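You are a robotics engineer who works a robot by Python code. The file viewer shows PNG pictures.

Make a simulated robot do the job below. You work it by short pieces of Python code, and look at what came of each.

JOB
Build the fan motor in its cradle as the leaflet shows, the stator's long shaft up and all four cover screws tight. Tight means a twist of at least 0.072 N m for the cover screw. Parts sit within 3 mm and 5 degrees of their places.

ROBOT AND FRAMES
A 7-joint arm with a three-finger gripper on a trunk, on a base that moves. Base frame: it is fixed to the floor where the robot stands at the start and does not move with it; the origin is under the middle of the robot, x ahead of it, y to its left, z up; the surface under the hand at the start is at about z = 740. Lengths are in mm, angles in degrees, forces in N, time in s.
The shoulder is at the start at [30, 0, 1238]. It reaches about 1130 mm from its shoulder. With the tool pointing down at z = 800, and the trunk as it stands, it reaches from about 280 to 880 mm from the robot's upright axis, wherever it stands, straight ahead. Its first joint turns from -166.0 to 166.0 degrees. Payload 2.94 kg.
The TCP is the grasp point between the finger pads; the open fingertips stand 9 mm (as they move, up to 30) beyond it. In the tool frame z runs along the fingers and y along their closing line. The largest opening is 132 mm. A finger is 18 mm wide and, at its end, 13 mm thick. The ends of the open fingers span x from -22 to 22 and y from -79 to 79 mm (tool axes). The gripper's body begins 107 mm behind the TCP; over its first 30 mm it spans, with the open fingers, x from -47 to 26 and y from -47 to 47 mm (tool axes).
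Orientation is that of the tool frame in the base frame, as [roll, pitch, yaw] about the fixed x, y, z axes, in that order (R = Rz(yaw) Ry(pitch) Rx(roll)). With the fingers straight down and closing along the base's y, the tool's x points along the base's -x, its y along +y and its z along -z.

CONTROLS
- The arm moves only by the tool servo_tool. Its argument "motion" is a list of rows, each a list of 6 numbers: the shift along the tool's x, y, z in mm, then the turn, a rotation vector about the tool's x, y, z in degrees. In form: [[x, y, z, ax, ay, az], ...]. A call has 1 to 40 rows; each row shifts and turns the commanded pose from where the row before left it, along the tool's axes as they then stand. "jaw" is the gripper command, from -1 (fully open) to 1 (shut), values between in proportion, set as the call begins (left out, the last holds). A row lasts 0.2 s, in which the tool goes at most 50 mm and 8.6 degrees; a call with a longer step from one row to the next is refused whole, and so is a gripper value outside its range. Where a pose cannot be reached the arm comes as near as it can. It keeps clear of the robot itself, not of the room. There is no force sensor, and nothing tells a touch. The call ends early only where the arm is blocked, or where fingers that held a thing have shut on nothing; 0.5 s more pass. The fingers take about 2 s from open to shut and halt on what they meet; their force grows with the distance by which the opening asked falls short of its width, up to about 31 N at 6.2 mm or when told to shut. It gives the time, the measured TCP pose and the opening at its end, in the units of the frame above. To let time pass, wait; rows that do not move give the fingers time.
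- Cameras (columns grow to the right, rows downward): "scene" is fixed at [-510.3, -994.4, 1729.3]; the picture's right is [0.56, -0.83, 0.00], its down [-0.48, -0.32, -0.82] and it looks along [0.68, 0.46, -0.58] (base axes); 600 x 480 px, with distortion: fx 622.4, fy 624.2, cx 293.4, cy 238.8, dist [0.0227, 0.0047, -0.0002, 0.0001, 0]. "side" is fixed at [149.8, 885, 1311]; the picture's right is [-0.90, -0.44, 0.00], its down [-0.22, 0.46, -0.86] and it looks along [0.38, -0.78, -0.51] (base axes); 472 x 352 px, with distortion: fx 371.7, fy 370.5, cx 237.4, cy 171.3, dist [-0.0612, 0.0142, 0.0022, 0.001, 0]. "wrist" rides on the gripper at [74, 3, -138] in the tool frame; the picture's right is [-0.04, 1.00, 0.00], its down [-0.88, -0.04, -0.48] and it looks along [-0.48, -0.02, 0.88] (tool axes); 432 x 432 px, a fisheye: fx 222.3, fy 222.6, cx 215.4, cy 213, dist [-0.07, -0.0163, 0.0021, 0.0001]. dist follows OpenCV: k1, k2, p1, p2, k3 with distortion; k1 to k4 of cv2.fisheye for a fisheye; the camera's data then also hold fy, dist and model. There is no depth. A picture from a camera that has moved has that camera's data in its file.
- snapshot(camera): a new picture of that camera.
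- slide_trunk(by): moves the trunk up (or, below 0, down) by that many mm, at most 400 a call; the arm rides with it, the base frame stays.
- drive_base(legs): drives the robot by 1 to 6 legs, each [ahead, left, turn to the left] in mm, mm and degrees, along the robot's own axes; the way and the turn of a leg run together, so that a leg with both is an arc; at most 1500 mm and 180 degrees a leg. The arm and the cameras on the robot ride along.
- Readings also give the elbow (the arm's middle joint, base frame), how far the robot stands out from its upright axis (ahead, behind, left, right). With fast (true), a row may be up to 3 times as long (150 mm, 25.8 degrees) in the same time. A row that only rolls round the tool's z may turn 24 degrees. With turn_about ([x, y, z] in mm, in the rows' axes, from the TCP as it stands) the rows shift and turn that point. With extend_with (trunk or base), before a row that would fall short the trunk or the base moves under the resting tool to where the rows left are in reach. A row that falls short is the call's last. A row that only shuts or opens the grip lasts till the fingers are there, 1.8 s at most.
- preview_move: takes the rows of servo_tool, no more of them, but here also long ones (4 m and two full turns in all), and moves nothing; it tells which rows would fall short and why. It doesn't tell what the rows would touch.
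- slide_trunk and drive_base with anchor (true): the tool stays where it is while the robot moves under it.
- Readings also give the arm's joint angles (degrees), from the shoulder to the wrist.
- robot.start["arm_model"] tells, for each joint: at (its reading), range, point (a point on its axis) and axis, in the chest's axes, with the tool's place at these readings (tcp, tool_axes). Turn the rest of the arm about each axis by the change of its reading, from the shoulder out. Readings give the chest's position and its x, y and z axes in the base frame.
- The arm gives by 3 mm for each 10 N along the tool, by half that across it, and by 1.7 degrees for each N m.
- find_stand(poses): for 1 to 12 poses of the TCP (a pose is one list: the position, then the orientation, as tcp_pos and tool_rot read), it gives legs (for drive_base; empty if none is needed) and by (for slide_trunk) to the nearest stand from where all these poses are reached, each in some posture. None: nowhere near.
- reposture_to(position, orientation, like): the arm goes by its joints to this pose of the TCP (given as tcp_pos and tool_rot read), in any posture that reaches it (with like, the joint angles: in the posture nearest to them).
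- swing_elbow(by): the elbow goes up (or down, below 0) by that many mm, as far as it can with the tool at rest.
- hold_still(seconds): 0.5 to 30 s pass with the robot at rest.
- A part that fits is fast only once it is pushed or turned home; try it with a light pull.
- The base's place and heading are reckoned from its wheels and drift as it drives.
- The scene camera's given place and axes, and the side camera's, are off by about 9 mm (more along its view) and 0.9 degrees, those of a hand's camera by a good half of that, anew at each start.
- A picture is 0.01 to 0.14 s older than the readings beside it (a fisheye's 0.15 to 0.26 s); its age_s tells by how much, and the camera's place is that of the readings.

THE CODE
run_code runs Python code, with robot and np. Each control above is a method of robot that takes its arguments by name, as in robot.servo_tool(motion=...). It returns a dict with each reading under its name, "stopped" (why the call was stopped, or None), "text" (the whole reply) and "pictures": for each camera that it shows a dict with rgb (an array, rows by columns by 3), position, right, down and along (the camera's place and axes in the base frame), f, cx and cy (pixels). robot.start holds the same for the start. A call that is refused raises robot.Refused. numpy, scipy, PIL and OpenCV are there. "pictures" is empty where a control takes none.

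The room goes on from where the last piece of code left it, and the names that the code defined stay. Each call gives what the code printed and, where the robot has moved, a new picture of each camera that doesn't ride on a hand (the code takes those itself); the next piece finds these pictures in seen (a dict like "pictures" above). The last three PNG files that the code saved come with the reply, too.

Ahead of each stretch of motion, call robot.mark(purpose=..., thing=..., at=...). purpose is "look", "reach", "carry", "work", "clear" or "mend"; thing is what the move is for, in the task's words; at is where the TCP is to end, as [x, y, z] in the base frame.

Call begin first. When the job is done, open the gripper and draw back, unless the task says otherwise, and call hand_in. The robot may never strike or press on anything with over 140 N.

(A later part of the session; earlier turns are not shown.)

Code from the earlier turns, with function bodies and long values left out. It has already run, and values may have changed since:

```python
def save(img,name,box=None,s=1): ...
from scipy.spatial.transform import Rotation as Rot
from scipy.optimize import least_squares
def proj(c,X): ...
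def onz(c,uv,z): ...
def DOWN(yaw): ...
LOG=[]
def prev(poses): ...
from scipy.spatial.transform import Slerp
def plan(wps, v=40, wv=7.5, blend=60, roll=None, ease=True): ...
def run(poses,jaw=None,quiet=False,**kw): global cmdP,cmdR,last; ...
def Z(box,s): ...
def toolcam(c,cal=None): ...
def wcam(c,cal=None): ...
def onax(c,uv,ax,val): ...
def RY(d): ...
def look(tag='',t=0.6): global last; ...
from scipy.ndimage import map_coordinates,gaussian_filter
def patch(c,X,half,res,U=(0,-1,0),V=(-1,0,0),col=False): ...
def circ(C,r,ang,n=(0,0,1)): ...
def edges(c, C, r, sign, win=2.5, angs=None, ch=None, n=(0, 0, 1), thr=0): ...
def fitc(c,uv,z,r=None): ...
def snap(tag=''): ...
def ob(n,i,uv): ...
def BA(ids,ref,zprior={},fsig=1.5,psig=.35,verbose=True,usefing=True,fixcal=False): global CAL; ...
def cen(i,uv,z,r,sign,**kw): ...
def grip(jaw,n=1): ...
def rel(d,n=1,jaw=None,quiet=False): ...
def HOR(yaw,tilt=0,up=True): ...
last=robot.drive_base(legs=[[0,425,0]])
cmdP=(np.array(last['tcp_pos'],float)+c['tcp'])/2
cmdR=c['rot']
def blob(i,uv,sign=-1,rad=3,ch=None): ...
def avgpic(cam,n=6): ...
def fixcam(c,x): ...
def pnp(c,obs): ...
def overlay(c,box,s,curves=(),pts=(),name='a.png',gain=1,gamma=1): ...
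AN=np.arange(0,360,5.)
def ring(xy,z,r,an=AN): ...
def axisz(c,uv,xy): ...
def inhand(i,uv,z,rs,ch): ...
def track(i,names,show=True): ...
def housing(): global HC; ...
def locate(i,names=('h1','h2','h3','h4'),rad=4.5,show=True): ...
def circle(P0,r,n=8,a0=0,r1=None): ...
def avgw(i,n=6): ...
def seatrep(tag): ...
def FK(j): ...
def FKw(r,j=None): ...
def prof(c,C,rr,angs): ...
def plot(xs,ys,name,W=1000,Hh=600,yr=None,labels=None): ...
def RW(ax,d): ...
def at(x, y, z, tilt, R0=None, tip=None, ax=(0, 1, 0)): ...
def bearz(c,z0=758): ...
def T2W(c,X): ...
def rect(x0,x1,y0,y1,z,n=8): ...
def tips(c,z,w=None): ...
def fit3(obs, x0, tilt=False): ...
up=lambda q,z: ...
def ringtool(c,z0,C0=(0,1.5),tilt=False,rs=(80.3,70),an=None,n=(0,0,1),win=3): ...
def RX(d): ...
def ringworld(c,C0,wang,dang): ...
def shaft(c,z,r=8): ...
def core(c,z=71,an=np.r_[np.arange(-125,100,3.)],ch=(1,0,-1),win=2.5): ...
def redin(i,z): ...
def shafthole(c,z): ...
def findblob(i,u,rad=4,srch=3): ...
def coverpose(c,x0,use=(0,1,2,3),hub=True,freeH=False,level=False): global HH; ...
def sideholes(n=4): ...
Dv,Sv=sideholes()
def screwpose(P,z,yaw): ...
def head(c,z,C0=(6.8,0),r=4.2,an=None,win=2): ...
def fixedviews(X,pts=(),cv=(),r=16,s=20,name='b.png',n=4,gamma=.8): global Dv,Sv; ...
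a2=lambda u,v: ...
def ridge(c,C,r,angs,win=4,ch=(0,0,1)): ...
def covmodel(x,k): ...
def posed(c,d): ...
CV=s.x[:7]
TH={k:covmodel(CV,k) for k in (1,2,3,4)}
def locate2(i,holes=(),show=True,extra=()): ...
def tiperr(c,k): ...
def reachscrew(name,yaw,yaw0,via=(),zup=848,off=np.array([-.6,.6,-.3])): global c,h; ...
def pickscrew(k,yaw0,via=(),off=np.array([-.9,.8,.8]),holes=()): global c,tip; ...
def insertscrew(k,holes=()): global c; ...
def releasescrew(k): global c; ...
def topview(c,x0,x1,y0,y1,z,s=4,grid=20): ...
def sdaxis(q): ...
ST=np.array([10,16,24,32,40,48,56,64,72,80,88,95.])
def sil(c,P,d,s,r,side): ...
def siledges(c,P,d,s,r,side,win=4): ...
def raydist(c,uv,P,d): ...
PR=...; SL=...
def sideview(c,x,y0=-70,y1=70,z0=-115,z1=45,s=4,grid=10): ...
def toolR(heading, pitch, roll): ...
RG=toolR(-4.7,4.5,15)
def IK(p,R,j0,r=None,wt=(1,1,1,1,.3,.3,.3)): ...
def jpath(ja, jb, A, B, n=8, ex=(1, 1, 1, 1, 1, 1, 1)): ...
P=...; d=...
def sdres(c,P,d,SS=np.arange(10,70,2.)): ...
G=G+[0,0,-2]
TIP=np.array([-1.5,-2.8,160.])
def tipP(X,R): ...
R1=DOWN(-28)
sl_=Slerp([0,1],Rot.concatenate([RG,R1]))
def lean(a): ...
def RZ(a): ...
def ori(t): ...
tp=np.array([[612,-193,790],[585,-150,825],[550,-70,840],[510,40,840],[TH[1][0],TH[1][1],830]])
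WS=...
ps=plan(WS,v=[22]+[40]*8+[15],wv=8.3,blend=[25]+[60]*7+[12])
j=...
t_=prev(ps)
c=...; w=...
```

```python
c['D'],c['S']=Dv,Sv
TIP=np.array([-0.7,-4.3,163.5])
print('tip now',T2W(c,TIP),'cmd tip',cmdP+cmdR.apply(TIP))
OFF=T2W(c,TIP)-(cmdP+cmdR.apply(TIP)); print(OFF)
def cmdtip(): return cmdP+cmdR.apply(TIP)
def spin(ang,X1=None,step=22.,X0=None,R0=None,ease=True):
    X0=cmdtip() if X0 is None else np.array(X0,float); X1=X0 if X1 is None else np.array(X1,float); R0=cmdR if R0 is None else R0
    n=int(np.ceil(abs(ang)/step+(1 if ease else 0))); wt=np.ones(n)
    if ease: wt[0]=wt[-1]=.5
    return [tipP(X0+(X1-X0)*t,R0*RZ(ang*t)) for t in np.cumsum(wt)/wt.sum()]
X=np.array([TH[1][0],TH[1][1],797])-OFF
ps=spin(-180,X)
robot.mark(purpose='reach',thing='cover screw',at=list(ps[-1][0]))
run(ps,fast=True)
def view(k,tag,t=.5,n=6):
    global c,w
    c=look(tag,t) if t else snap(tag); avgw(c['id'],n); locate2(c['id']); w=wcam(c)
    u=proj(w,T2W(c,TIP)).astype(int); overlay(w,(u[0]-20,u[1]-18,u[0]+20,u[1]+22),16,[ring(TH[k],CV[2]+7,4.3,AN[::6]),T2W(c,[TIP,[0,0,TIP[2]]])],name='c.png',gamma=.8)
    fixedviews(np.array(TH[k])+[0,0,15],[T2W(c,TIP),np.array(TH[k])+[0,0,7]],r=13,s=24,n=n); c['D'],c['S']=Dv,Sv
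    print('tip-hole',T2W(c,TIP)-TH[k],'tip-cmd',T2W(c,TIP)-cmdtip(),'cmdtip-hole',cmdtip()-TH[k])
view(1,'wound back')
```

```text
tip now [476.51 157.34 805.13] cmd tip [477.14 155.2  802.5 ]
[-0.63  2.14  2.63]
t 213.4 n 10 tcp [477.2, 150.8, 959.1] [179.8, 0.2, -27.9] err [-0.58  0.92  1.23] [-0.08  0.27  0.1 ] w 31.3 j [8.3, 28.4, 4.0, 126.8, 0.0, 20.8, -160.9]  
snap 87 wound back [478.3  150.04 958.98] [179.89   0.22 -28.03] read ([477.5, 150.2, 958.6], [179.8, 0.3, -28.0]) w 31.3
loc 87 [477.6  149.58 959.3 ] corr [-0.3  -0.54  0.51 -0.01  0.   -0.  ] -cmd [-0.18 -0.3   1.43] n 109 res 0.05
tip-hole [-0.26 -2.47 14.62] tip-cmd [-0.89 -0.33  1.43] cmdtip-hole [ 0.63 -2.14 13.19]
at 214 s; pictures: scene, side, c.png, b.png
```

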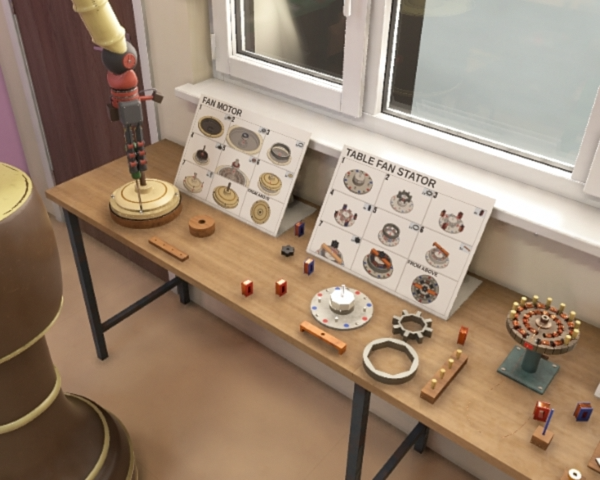

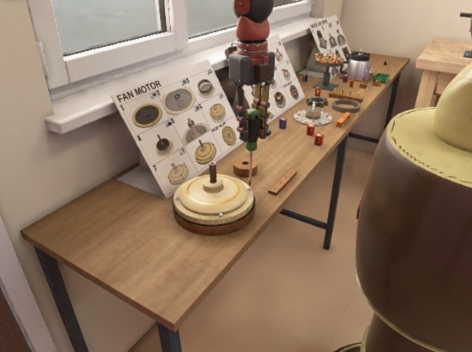

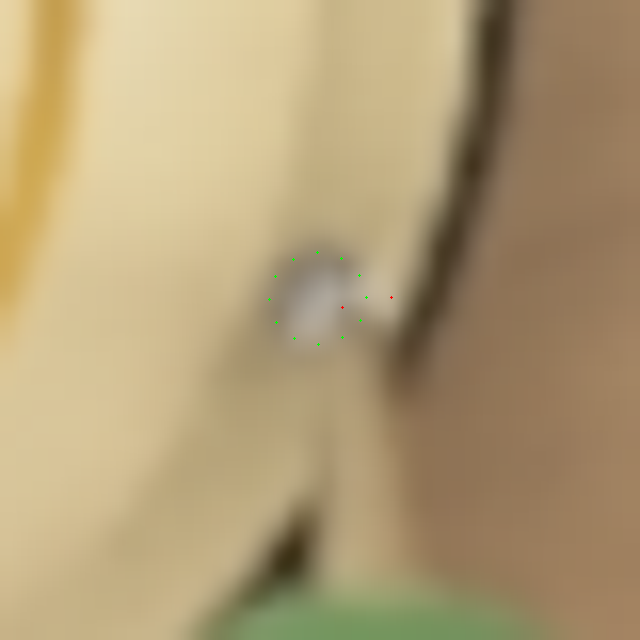

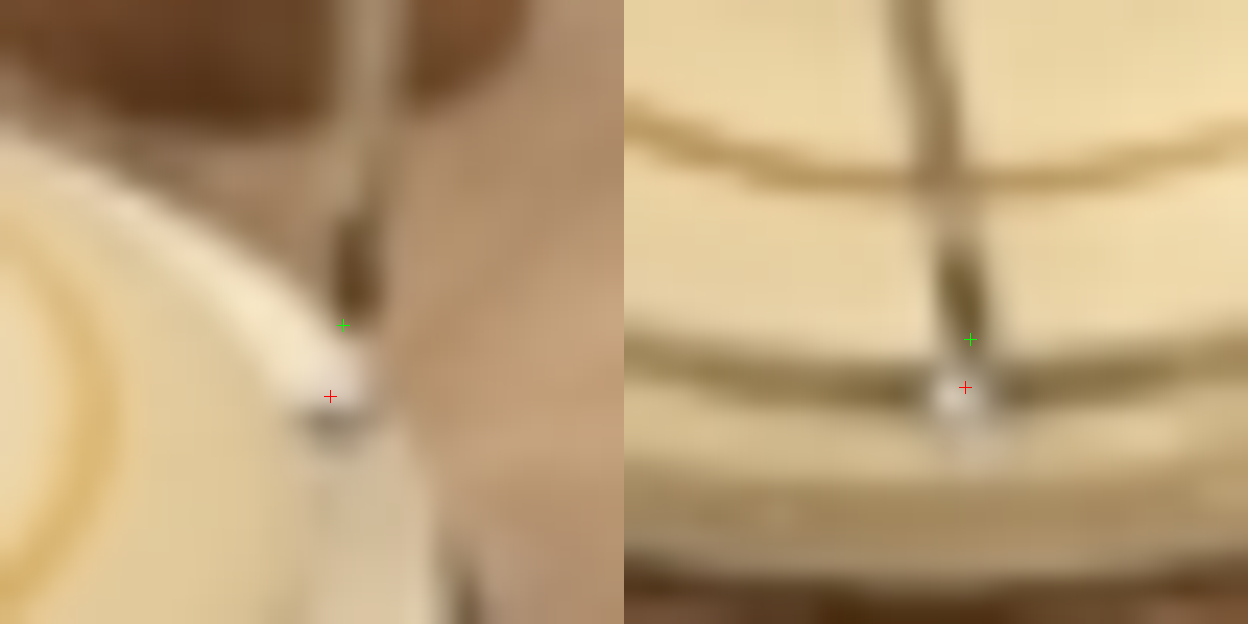

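```python
BD=np.array([0.022,-0.029,1.])  # blade direction in tool
def lin(rgb): return (np.asarray(rgb,float)/255)**2.2
def blade_off(cam,c,back=(4,10),hw=3.2,ch=(.33,.33,.33),show=False):
    im=lin(cam['rgb'])@np.array(ch); A=proj(cam,T2W(c,TIP-BD*back[0])); B=proj(cam,T2W(c,TIP-BD*back[1])); out=[]
    for v in range(int(np.ceil(min(A[1],B[1]))),int(max(A[1],B[1]))+1):
        u0=A[0]+(B[0]-A[0])*(v-A[1])/(B[1]-A[1]); uc=u0
        for it in range(3):
            us=uc+np.linspace(-hw,hw,33); p=map_coordinates(im,[us*0+v,us],order=3); bg=np.linspace(p[0],p[-1],33); dd=np.clip(bg-p,0,None); dd=np.clip(dd-.25*dd.max(),0,None); uc=(dd*us).sum()/(dd.sum()+1e-9)
        out.append(uc-u0)
    sc=(T2W(c,TIP)-cam['position'])@cam['along']/cam['f']
    return np.array(out)*sc
for i in (86,87):
    c_=LOG[i]; print(i,'side',blade_off(c_['D'],c_,(3,12),2.2),'scene',blade_off(c_['S'],c_,(4,30),2.5))
print('wrist',blade_off(wcam(LOG[86]),LOG[86],(15,60),3.5))
def lat(cam,X):
    v=np.array(X)-cam['position']; v=np.array([v[1],-v[0],0]); return v/np.linalg.norm(v)
for i in (86,87): print([LOG[i]['rot'].inv().apply(lat(LOG[i][k],TH[1])) for k in 'DS'])
def headblob(cam,X,r=3.2):
    # centroid of the grey (blue-rich) head against the cream cover
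    im=np.asarray(cam['rgb'],float); v=im[...,2]/im[...,0]; u0=proj(cam,X); u=u0.copy(); g=np.mgrid[-r:r:25j,-r:r:25j]; rr=np.hypot(*g)
    for it in range(5):
        p=map_coordinates(v,[u[1]+g[0],u[0]+g[1]],order=1); bg=np.median(p[(rr>r*.9)]); dd=np.clip(p-bg,0,None)*(rr<r); dd=np.clip(dd-.3*dd.max(),0,None); u=u+[(dd*g[1]).sum()/dd.sum(),(dd*g[0]).sum()/dd.sum()]
    return u
for i in (86,87):
    c_=LOG[i]
    for k in (1,2,3,4):
        X=np.array(TH[k])+[0,0,7]; print(i,k,'wrist',onz(wcam(c_),headblob(wcam(c_),X,5),X[2])-X,'side px',headblob(c_['D'],X)-proj(c_['D'],X),'scene px',headblob(c_['S'],X)-proj(c_['S'],X))
```

```text
86 side [-1.05 -0.89 -0.97] scene [1.67 1.68 1.23 1.12 1.42 1.62 1.71 1.72]
87 side [1.02 1.08 0.34] scene [ 0.27  0.1  -0.34  0.3   0.28  0.27  0.13  0.07]
wrist [-0.36 -0.34 -0.33 -0.26 -0.18 -0.16 -0.08  0.02  0.09  0.14  0.26]
[array([ 0.61, -0.79, -0.  ]), array([-0.98, -0.22, -0.  ])]
[array([-0.62,  0.79,  0.  ]), array([ 0.98,  0.22, -0.  ])]
code108:20: RuntimeWarning: divide by zero encountered in divide
  im=np.asarray(cam['rgb'],float); v=im[...,2]/im[...,0]; u0=proj(cam,X); u=u0.copy(); g=np.mgrid[-r:r:25j,-r:r:25j]; rr=np.hypot(*g)
code108:20: RuntimeWarning: invalid value encountered in divide
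  im=np.asarray(cam['rgb'],float); v=im[...,2]/im[...,0]; u0=proj(cam,X); u=u0.copy(); g=np.mgrid[-r:r:25j,-r:r:25j]; rr=np.hypot(*g)
86 1 wrist [-1.21 -0.44  0.  ] side px [-1.06 -1.45] scene px [-0.04  0.91]
86 2 wrist [-1.46  0.38  0.  ] side px [ 0.9  -0.35] scene px [1.19 0.83]
86 3 wrist [-0.97  0.06  0.  ] side px [-0.59 -0.18] scene px [0.16 2.25]
86 4 wrist [ -1.96 -27.93   0.  ] side px [-0.38  6.46] scene px [1.4  1.27]
87 1 wrist [-0.42 -0.6   0.  ] side px [-0.9 -1.4] scene px [-0.12  0.76]
87 2 wrist [-0.73  0.12  0.  ] side px [ 0.9  -0.34] scene px [1.14 0.84]
87 3 wrist [-0.34 -0.61  0.  ] side px [-0.76 -0.06] scene px [0.16 2.08]
87 4 wrist [-0.87 -0.65  0.  ] side px [-0.36  6.4 ] scene px [1.4  1.16]
at 214 s; pictures: none, as the robot has not moved
```

```python
robot.mark(purpose='reach',thing='cover screw',at=list(cmdP+[.7,2,-3.5]))
rel([.7,2,-3.5],3); view(1,'at head')
print('side',blade_off(c['D'],c,(5,12),2.2),'scene',blade_off(c['S'],c,(6,30),2.5))
```

```text
t 214.9 n 3 tcp [478.5, 152.7, 955.4] [179.8, 0.3, -28.0] err [0.02 0.82 1.03] [-0.04  0.36  0.  ] w 31.3 j [8.2, 28.8, 4.2, 126.6, 0.0, 20.4, -160.6]  
snap 88 at head [476.56 152.39 954.63] [179.76   0.11 -27.98] read ([478.5, 152.7, 955.4], [179.8, 0.3, -28.0]) w 31.3
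loc 88 [477.66 151.49 956.66] corr [ 0.13 -1.06  1.65 -0.01 -0.01 -0.01] -cmd [-0.82 -0.39  2.29] n 109 res 0.05
tip-hole [-0.05 -1.01 11.97] tip-cmd [-1.38 -0.87  2.28] cmdtip-hole [ 1.33 -0.14  9.69]
side [1.08 0.59] scene [ 0.4   0.98  0.1  -0.03  0.14  0.19  0.11]
at 215 s; pictures: scene, side, c.png, b.png
```

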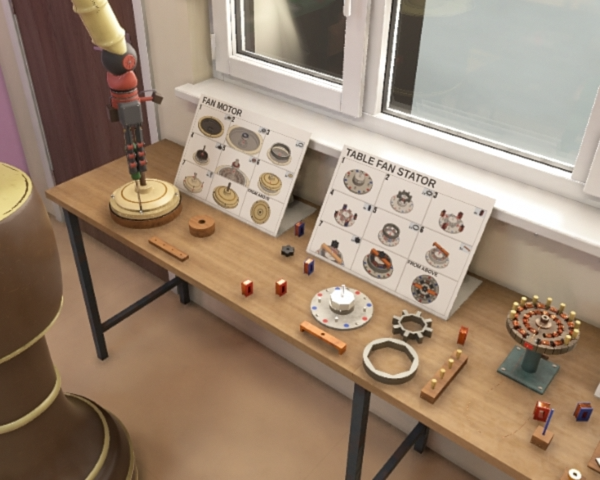

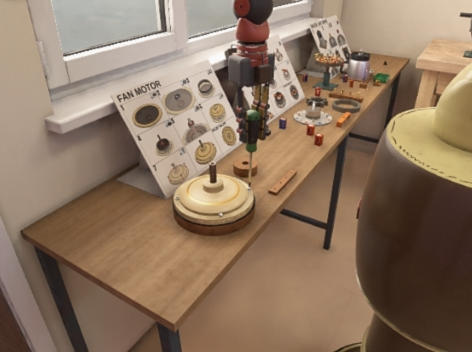

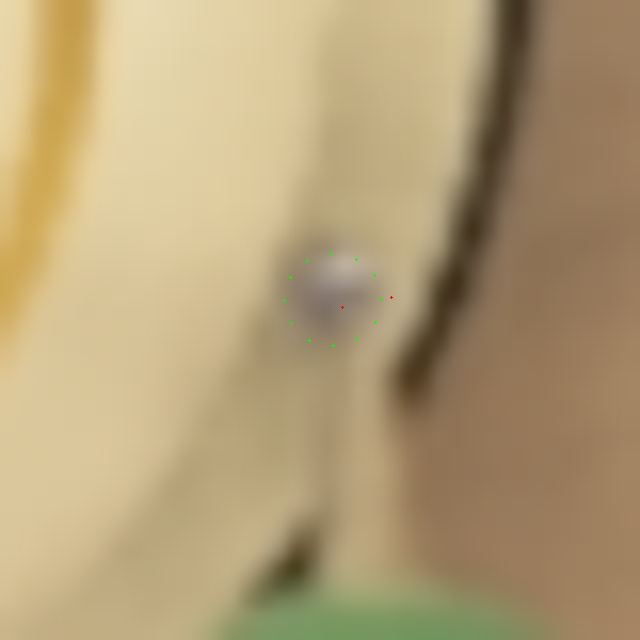

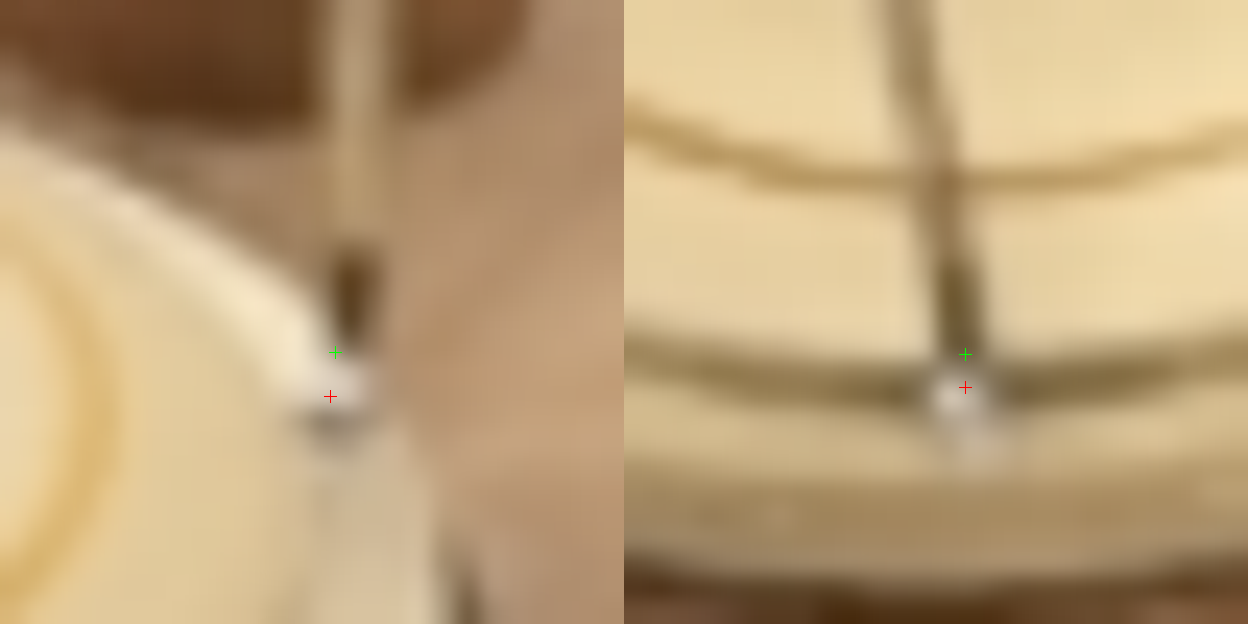

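```python
robot.mark(purpose='work',thing='cover screw',at=list(cmdP+[.6,.9,-7.5]))
p=cmdP.copy(); run([(p+d_,cmdR) for d_ in np.array([[.6,.9,-1],[.6,.9,-2.5],[.6,.9,-4.5],[.4,.5,-6],[.3,0,-7.5]])])
view(1,'engaged')
print('side',blade_off(c['D'],c,(7,14),2.2),'scene',blade_off(c['S'],c,(10,30),2.5))
```

```text
t 216.5 n 5 tcp [478.5, 153.0, 950.8] [179.9, 0.2, -28.0] err [-0.28  1.12  3.93] [0.01 0.22 0.  ] w 31.3 j [8.1, 29.4, 4.5, 126.2, 0.4, 19.8, -160.9]  
snap 89 engaged [477.85 152.11 950.54] [179.88   0.27 -27.98] read ([478.7, 153.0, 950.8], [179.9, 0.3, -28.0]) w 31.3
loc 89 [478.76 152.21 951.53] corr [ 0.49 -0.34  0.86 -0.01 -0.02 -0.01] -cmd [-0.02  0.33  4.66] n 109 res 0.04
tip-hole [0.83 0.23 6.85] tip-cmd [-0.8   0.37  4.66] cmdtip-hole [ 1.63 -0.14  2.19]
side [0.81 1.64] scene [ 1.03  0.04 -0.16 -0.09  0.13  0.18]
at 217 s; pictures: scene, side, c.png, b.png
```

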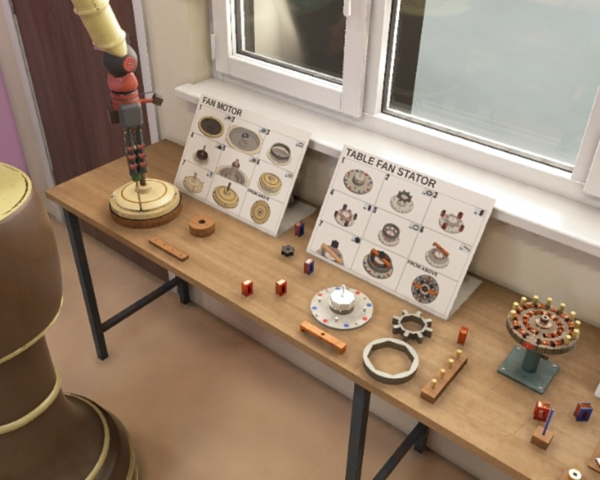

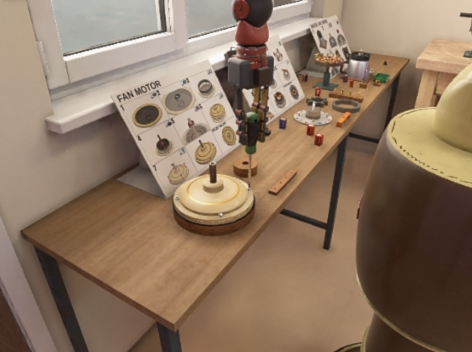

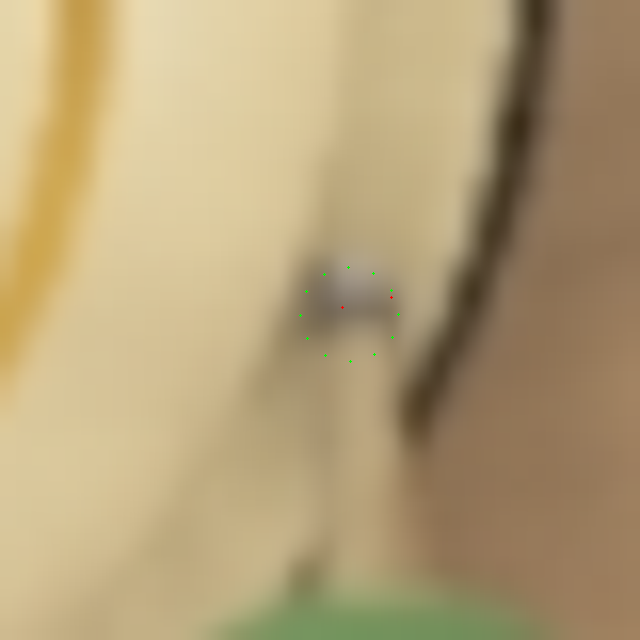

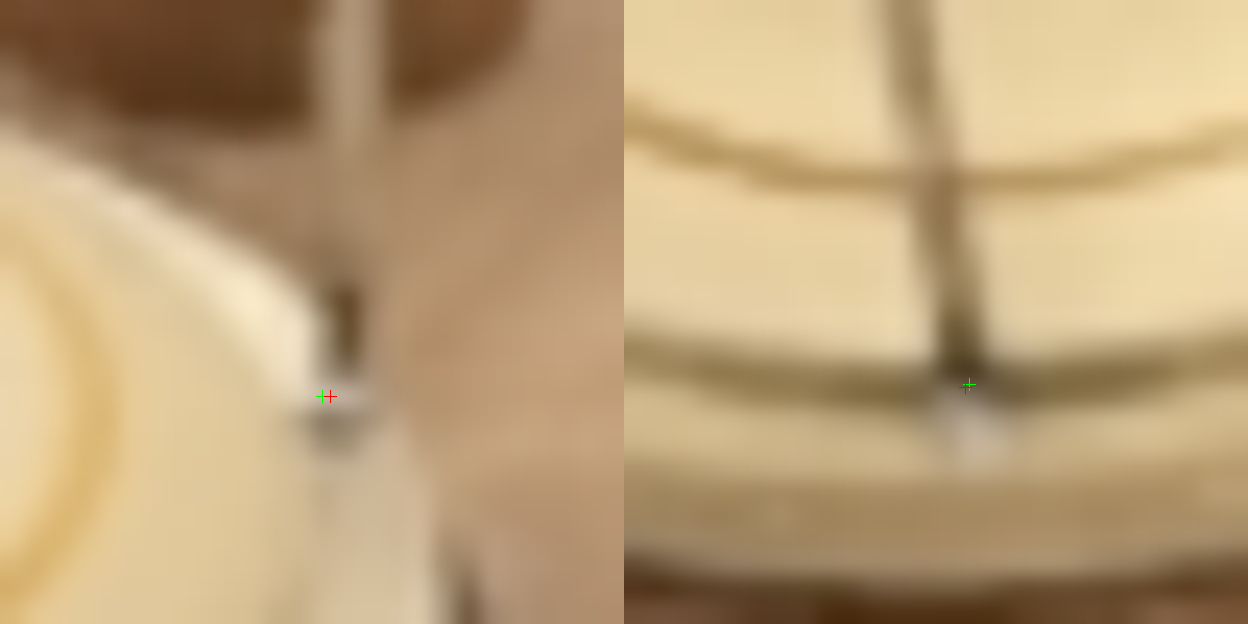

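```python
TIP=np.array([-1.1,-4.2,163.5])
ps=spin(110,step=14)
robot.mark(purpose='work',thing='cover screw',at=list(ps[-1][0]))
run(ps,fast=True); view(1,'turn 110')
print('side',blade_off(c['D'],c,(7,14),2.2),'scene',blade_off(c['S'],c,(10,30),2.5))
```

```text
t 219.3 n 9 tcp [477.2, 159.0, 949.0] [-179.6, -0.1, -138.0] err [1.05 0.51 2.13] [-0.36 -0.19  0.  ] w 31.3 j [7.1, 27.5, 7.6, 125.2, -1.0, 19.2, -48.6]  
snap 90 turn 110 [476.14 158.73 949.65] [-179.76   -0.05 -138.05] read ([477.2, 158.7, 949.0], [-179.6, 0.0, -138.0]) w 31.3
loc 90 [476.51 159.22 949.37] corr [-0.16  0.51  0.04  0.01  0.    0.01] -cmd [0.36 0.73 2.5 ] n 7 res 0.09
tip-hole [1.93 0.11 4.71] tip-cmd [0.7  0.15 2.51] cmdtip-hole [ 1.23 -0.04  2.19]
side [2.6  2.58] scene [ 0.26 -0.33 -0.74 -0.95 -0.89 -0.61]
at 220 s; pictures: scene, side, c.png, b.png
```

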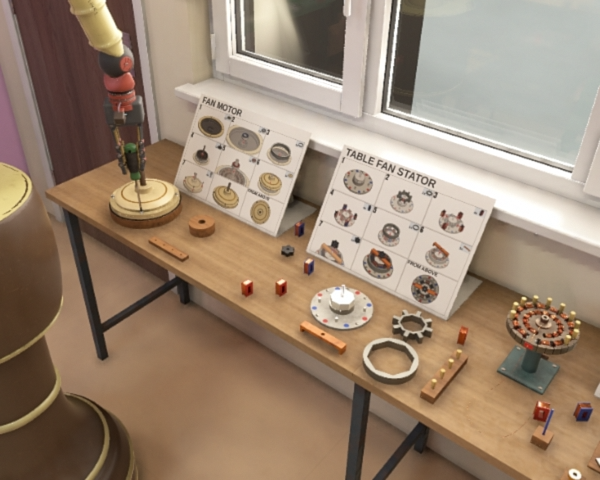

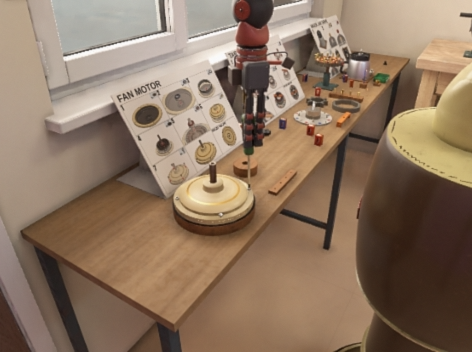

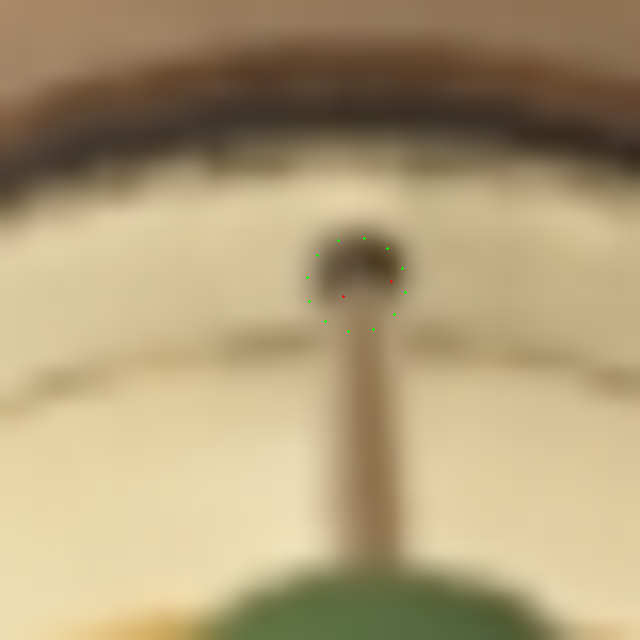

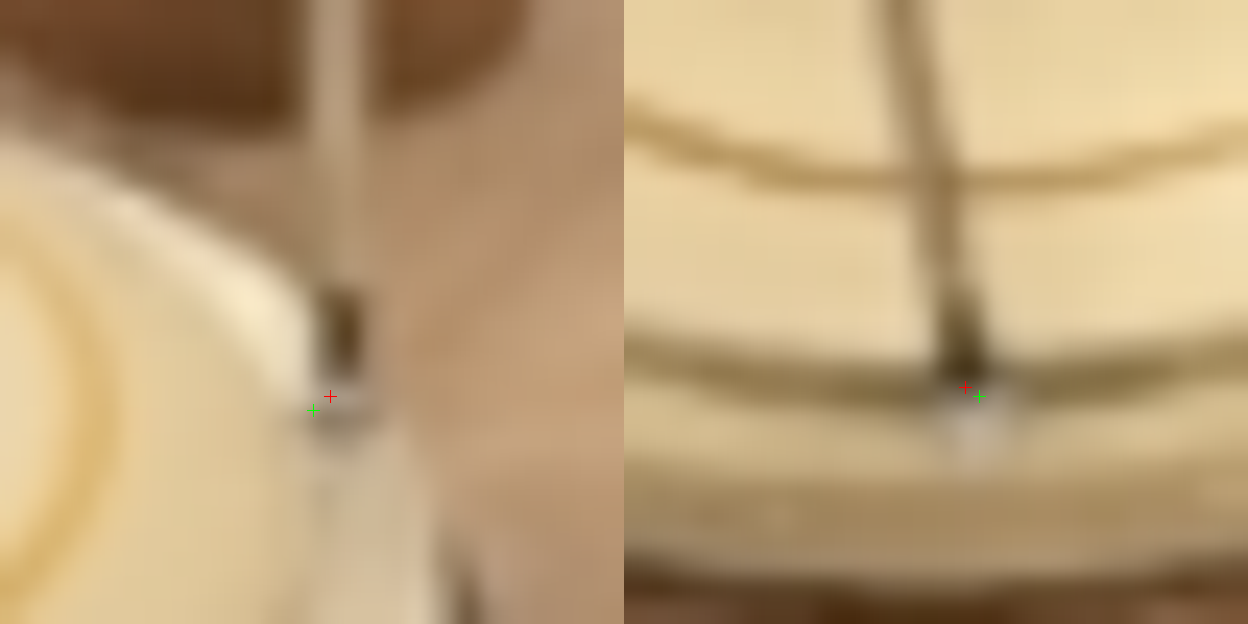

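```python
ps=spin(210,cmdtip()+[-.5,-.3,-1.5],step=18)
robot.mark(purpose='work',thing='cover screw',at=list(ps[-1][0]))
run(ps,fast=True); view(1,'turn 320')
print('side',blade_off(c['D'],c,(7,14),2.2),'scene',blade_off(c['S'],c,(10,30),2.5))
def strip(ids,k,name='a.png',r=7,s=16):
    rows=[]
    for key in 'DS':
        ims=[]
        for i in ids:
            cam=LOG[i][key]; u=proj(cam,np.array(TH[k])+[0,0,10]).astype(int); ims.append(overlay(cam,(u[0]-r,u[1]-r-1,u[0]+r,u[1]+r+1),s,name=None))
        rows.append(np.hstack(ims))
    rows.append(np.hstack([overlay(LOG[i],(198,142,226,182),s*r/14,name=None) for i in ids]))
    save(np.vstack(rows),name)
strip(range(86,92),1)
```

```text
t 222.8 n 13 tcp [480.3, 152.8, 948.5] [-179.7, 0.0, 12.0] err [-0.93  0.87  3.13] [0.29 0.06 0.  ] w 31.3 j [8.2, 25.4, 12.4, 121.4, 1.0, 20.7, 158.5]  
snap 91 turn 320 [480.18 153.   948.77] [-179.75    0.12   11.98] read ([480.5, 152.8, 948.5], [-179.7, 0.1, 12.0]) w 31.3
loc 91 [481.08 152.67 949.9 ] corr [ 0.75 -0.23  1.27  0.   -0.03 -0.01] -cmd [-0.14  0.75  4.54] n 105 res 0.05
tip-hole [0.17 1.03 5.25] tip-cmd [-0.55  1.37  4.56] cmdtip-hole [ 0.73 -0.34  0.69]
side [1.08 1.3 ] scene [0.66 0.73 0.74 0.89 1.15 1.14]
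at 223 s; pictures: scene, side, c.png, b.png, a.png
```

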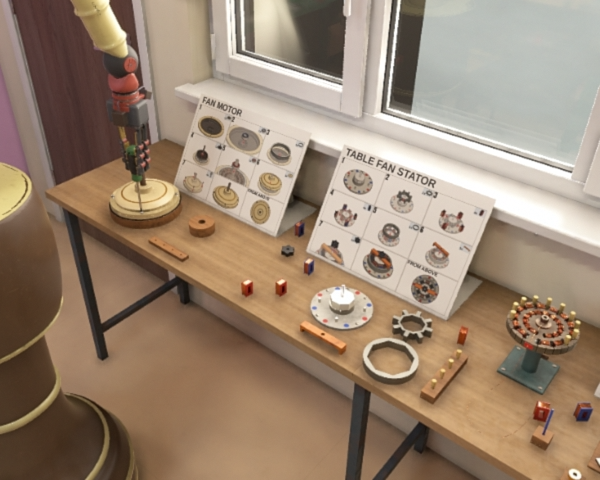

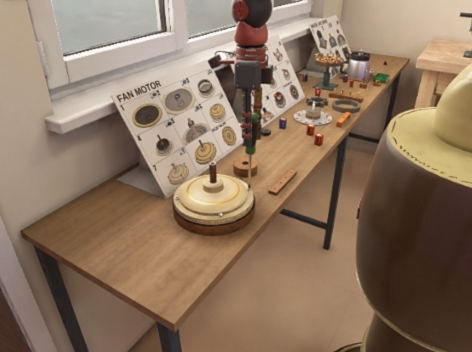

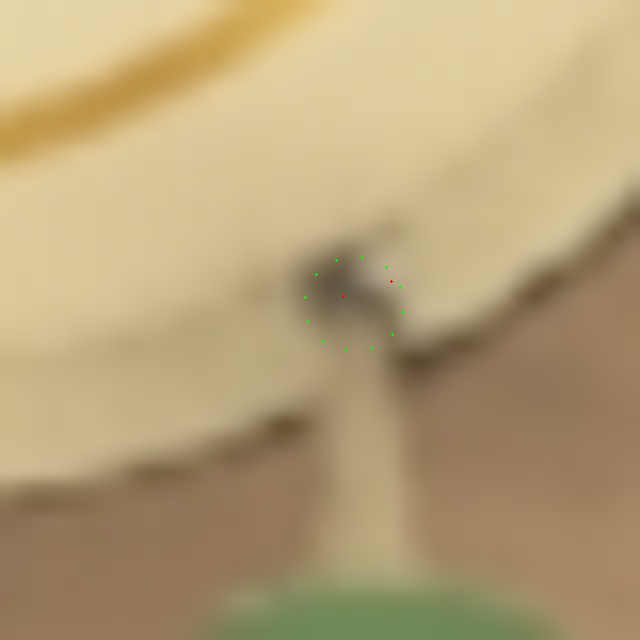

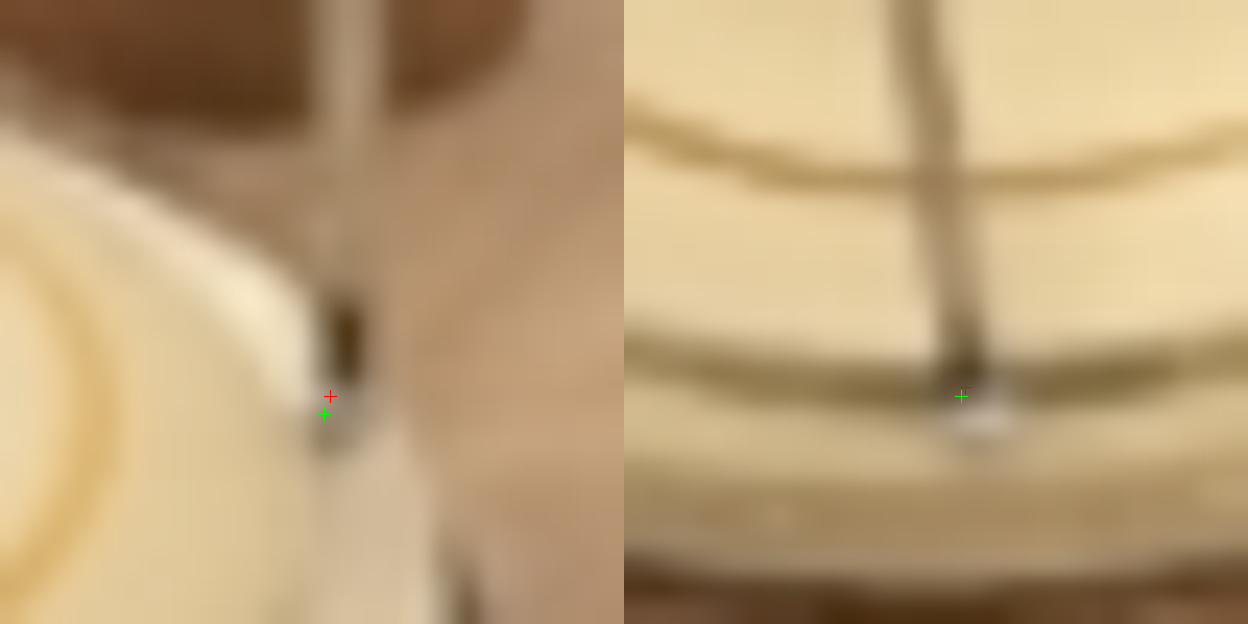

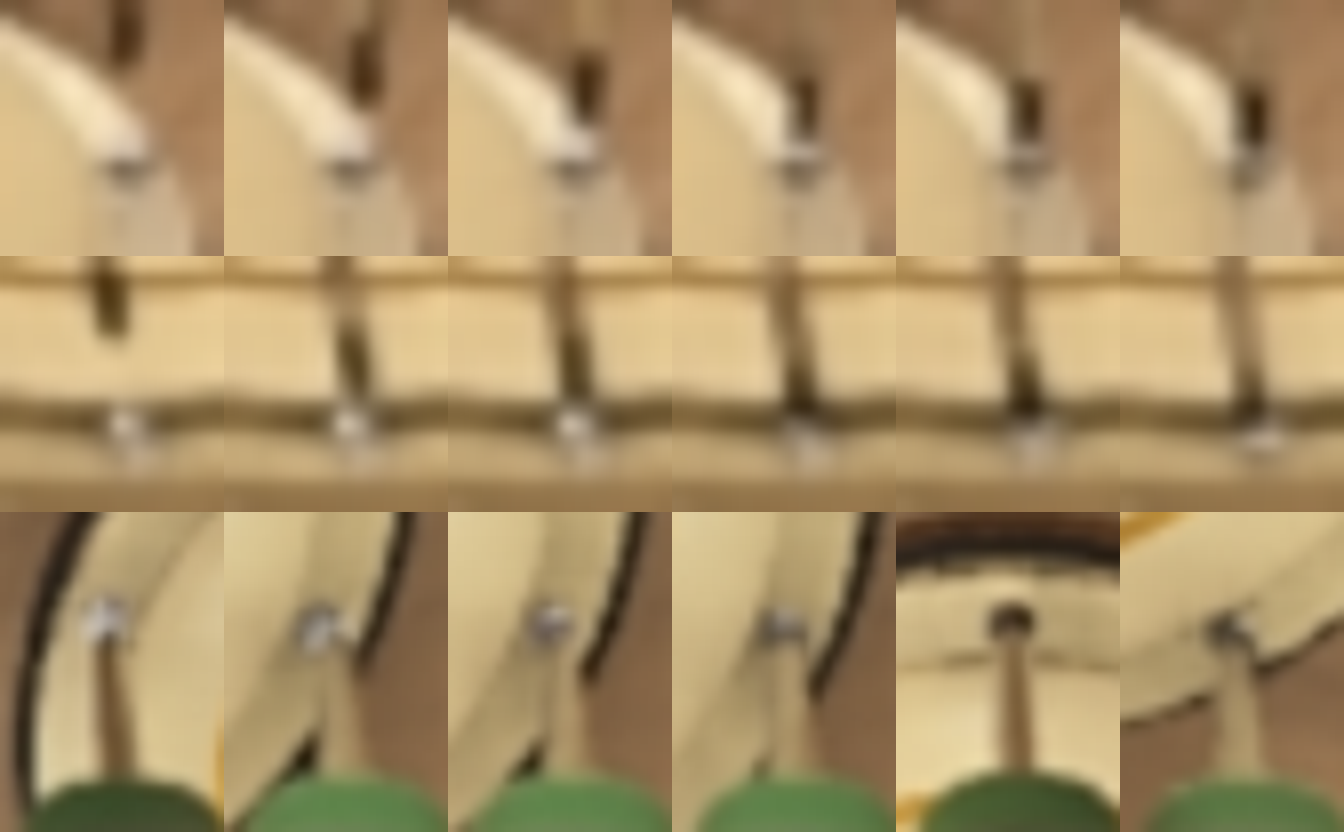

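```python
def inhand(c):
    im=np.asarray(c['rgb'],float)+1; g=(im[...,1]-im[...,0])/(im[...,1]+im[...,0]+60)
    def edge(p0,dv,L=5):
        t=np.linspace(-L,L,81); p=map_coordinates(g,[p0[1]+t*dv[1],p0[0]+t*dv[0]],order=3); a,b_=p[:8].mean(),p[-8:].mean(); return (np.clip((p-b_)/(a-b_),0,1).mean()-.5)*2*L
    top=np.mean([176-edge((u,176),(0,-1),4) for u in (208,209,210,216,217,218)])
    lf=np.mean([202-edge((202,v),(-1,0),4) for v in (181,182,183)]); rt=np.mean([225+edge((225,v),(1,0),4) for v in (181,182,183)])
    bot=np.mean([265+edge((u,265),(0,1),4) for u in range(211,222)])
    sub=im[212:226,207:229,1]; bg=np.median(np.c_[sub[:,:2],sub[:,-2:]],axis=1)[:,None]; dd=np.clip(1-sub/bg-.25,0,None); dd[:4]=0; yy,xx=np.mgrid[212:226,207:229]
    return np.array([(lf+rt)/2,top,bot,(dd*xx).sum()/dd.sum(),(dd*yy).sum()/dd.sum()])
for i in range(85,92): print(i,inhand(LOG[i]))
save(np.hstack([overlay(LOG[i],(185,145,250,275),5,name=None,gamma=.7) for i in (86,88,89,90,91)]),'a.png')
```

```text
85 [213.66 174.78 264.97 217.44 218.43]
86 [212.38 175.73 265.85 217.43 218.4 ]
87 [213.23 174.8  264.3  217.91 218.66]
88 [213.32 174.77 264.3  217.76 218.62]
89 [213.54 174.96 264.31 217.59 218.59]
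90 [213.1  175.06 265.48 215.7  219.32]
91 [213.55 175.12 264.25 218.99 218.42]
at 223 s; pictures: a.png
```

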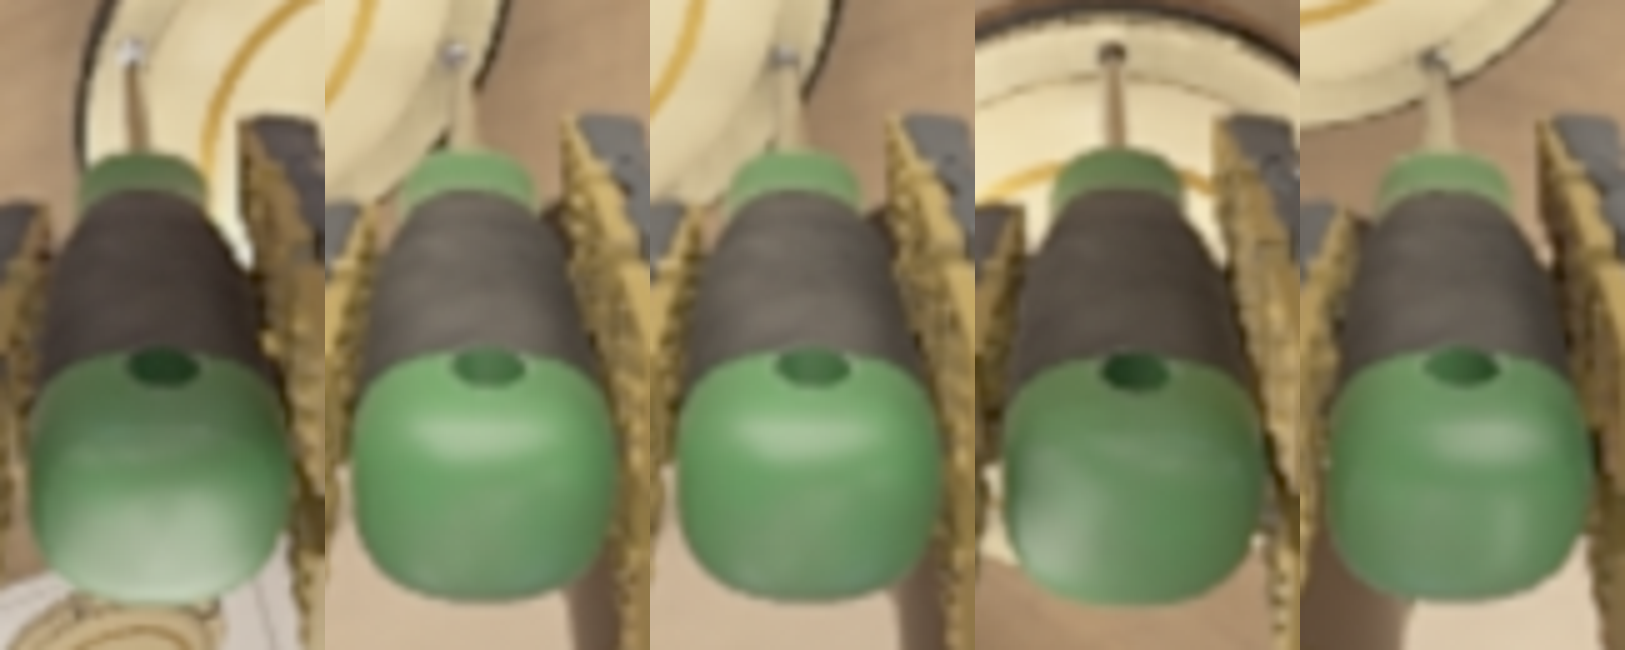

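```python
TIP=np.array([-1.0,-3.7,163.5])
H1=np.array(TH[1]); X=cmdtip(); Xu=H1+[1.1,-0.5,8.5]
ps=[tipP(X+[0,0,4],cmdR),tipP(X+[0,0,8],cmdR)]+spin(-320,Xu,step=24,X0=X+[0,0,8.5])
robot.mark(purpose='work',thing='cover screw',at=list(ps[-1][0]))
run(ps,fast=True); view(1,'wound back 2'); print(inhand(c))
print('side',blade_off(c['D'],c,(5,12),2.2),'scene',blade_off(c['S'],c,(8,30),2.5)); strip([87,88,89,91,92],1)
```

```text
t 227.1 n 17 tcp [478.9, 152.0, 956.9] [179.9, 0.2, -28.1] err [0.1  0.09 3.73] [ 0.01  0.22 -0.1 ] w 31.3 j [8.0, 21.3, 18.5, 118.3, 0.0, 21.9, -160.4]  
snap 92 wound back 2 [478.31 153.21 954.81] [179.87   0.17 -28.37] read ([478.9, 152.1, 956.7], [179.9, 0.2, -28.2]) w 31.3
loc 92 [478.08 152.34 955.89] corr [-0.53 -0.31  0.13 -0.02  0.01  0.  ] -cmd [-0.72  0.43  2.71] n 109 res 0.06
tip-hole [-0.23 -0.23 11.21] tip-cmd [-1.33  0.27  2.71] cmdtip-hole [ 1.1 -0.5  8.5]
[213.33 174.95 264.3  217.2  218.44]
side [-0.61 -0.05] scene [ 0.19  1.45  0.8   0.15 -0.11 -0.18 -0.07]
at 228 s; pictures: scene, side, c.png, b.png, a.png
```

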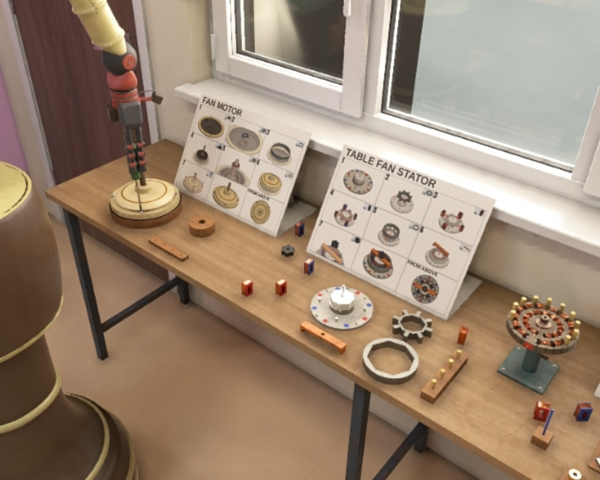

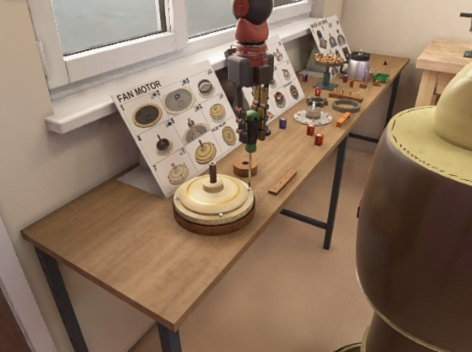

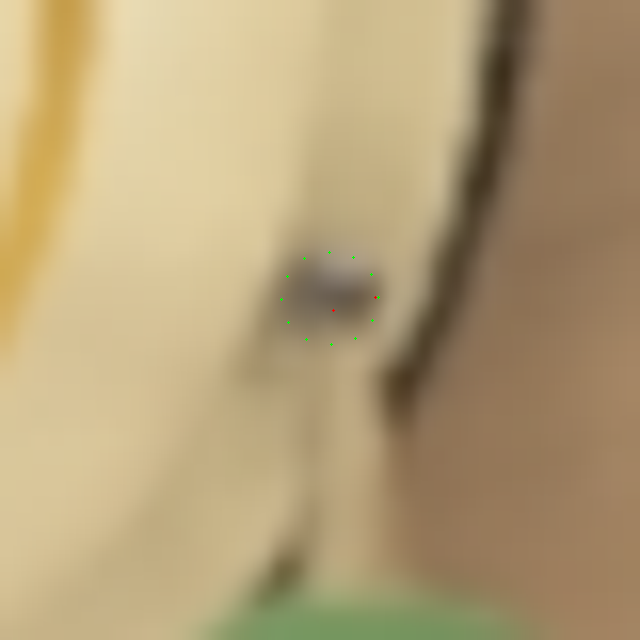

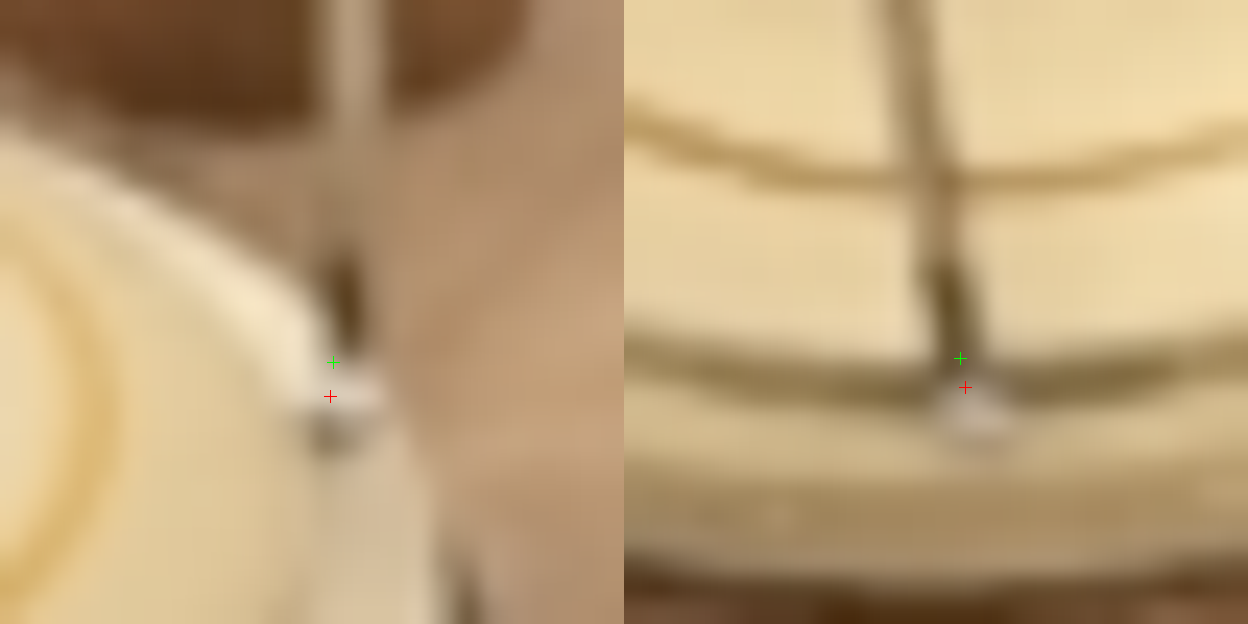

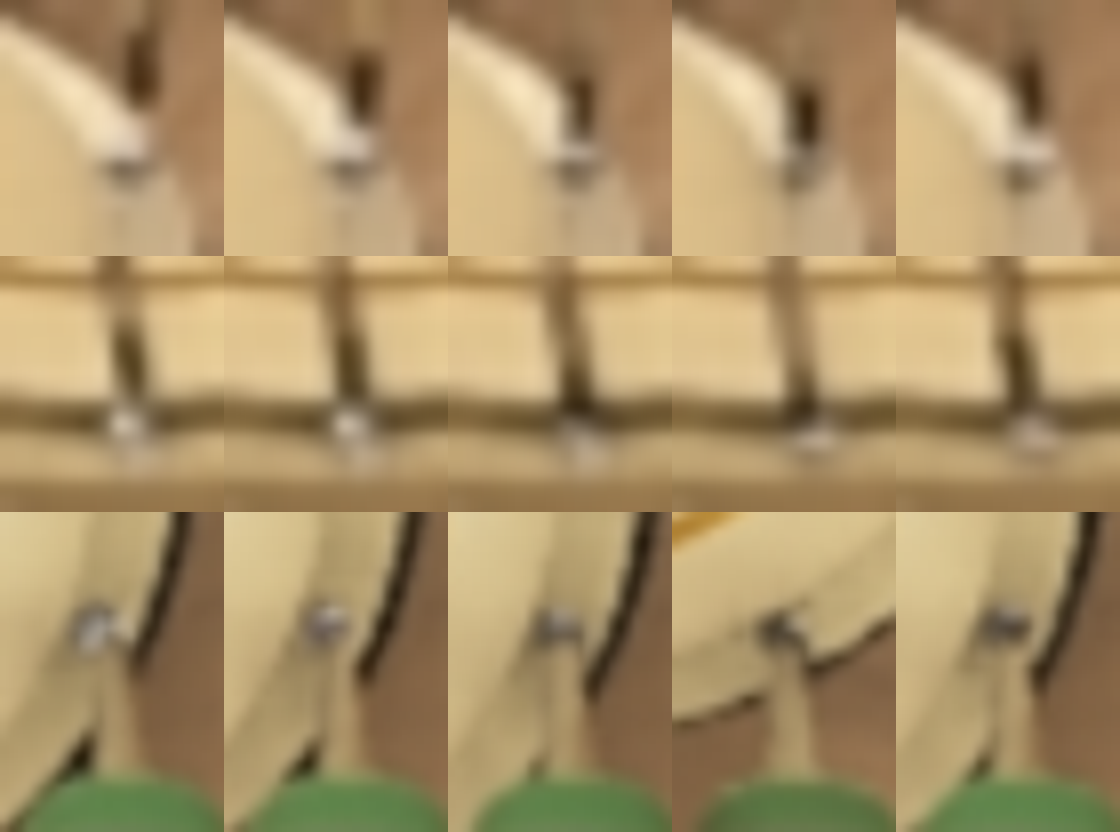

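```python
def height(c):
    d=np.zeros(3)
    for it in range(2):
        w=wcam(c); w['position']=w['position']+d; rg=ridge(w,[CV[0],CV[1],CV[5]],CV[4],np.arange(0,360,1.5),win=5)
        if len(rg)<60: return np.nan
        def f(d):
            w=wcam(c); w['position']=w['position']+d; return (np.linalg.norm(onz(w,rg,CV[5])[:,:2]-CV[:2],axis=1)-CV[4])/.15
        d=least_squares(f,d,loss='soft_l1').x
    return round(float(T2W(c,TIP)[2]+d[2]-CV[2]),2)
print([(i,height(LOG[i])) for i in range(86,93)])
robot.mark(purpose='work',thing='cover screw',at=list(tipP(H1+[1.2,-.5,0],cmdR)[0]))
run([tipP(H1+[1.3,-.5,z],cmdR) for z in (6,3,0)]); view(1,'engaged 2',t=0); print(height(c),inhand(c))
ps=spin(320,H1+[.7,-.5,-1.3],step=22)
run(ps,fast=True); view(1,'stroke 2',t=0); print(height(c),inhand(c)); strip([88,89,91,92,93,94],1)
```

```text
[(86, 24.23), (87, 14.77), (88, 12.17), (89, 6.96), (90, nan), (91, 5.38), (92, 11.27)]
t 228.7 n 3 tcp [480.0, 152.4, 949.9] [-180.0, 0.3, -27.7] err [1.   0.49 5.23] [0.14 0.27 0.3 ] w 31.3 j [8.2, 22.1, 18.8, 117.7, 0.4, 21.5, -161.2]  
snap 93 engaged 2 [479.62 153.5  950.12] [179.95   0.4  -27.79] read ([480.0, 152.4, 949.9], [-180.0, 0.3, -27.7]) w 31.3
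loc 93 [479.4  151.79 950.44] corr [-0.41 -1.16  0.43 -0.03  0.   -0.  ] -cmd [ 0.4  -0.12  5.77] n 109 res 0.08
tip-hole [ 0.6  -0.28  5.77] tip-cmd [-0.7   0.22  5.77] cmdtip-hole [ 1.3 -0.5  0. ]
5.89 [213.48 175.06 264.24 217.38 218.41]
t 232.2 n 16 tcp [481.5, 153.1, 948.2] [-179.7, 0.3, 12.2] err [0.5  0.86 4.83] [0.23 0.36 0.2 ] w 31.3 j [8.1, 19.8, 23.5, 114.6, 0.7, 22.4, 158.8]  
snap 94 stroke 2 [479.95 153.75 948.23] [-179.78    0.32   12.12] read ([481.5, 153.1, 948.2], [-179.7, 0.3, 12.2]) w 31.3
loc 94 [478.07 157.64 948.91] corr [-2.65  4.21  0.7   0.03  0.01  0.02] -cmd [-2.93  5.4   5.54] n 105 res 0.06
tip-hole [-3.3   5.39  4.27] tip-cmd [-4.    5.89  5.57] cmdtip-hole [ 0.7 -0.5 -1.3]
4.28 [213.54 175.07 264.61 218.22 218.57]
at 232 s; pictures: scene, side, c.png, b.png, a.png
```

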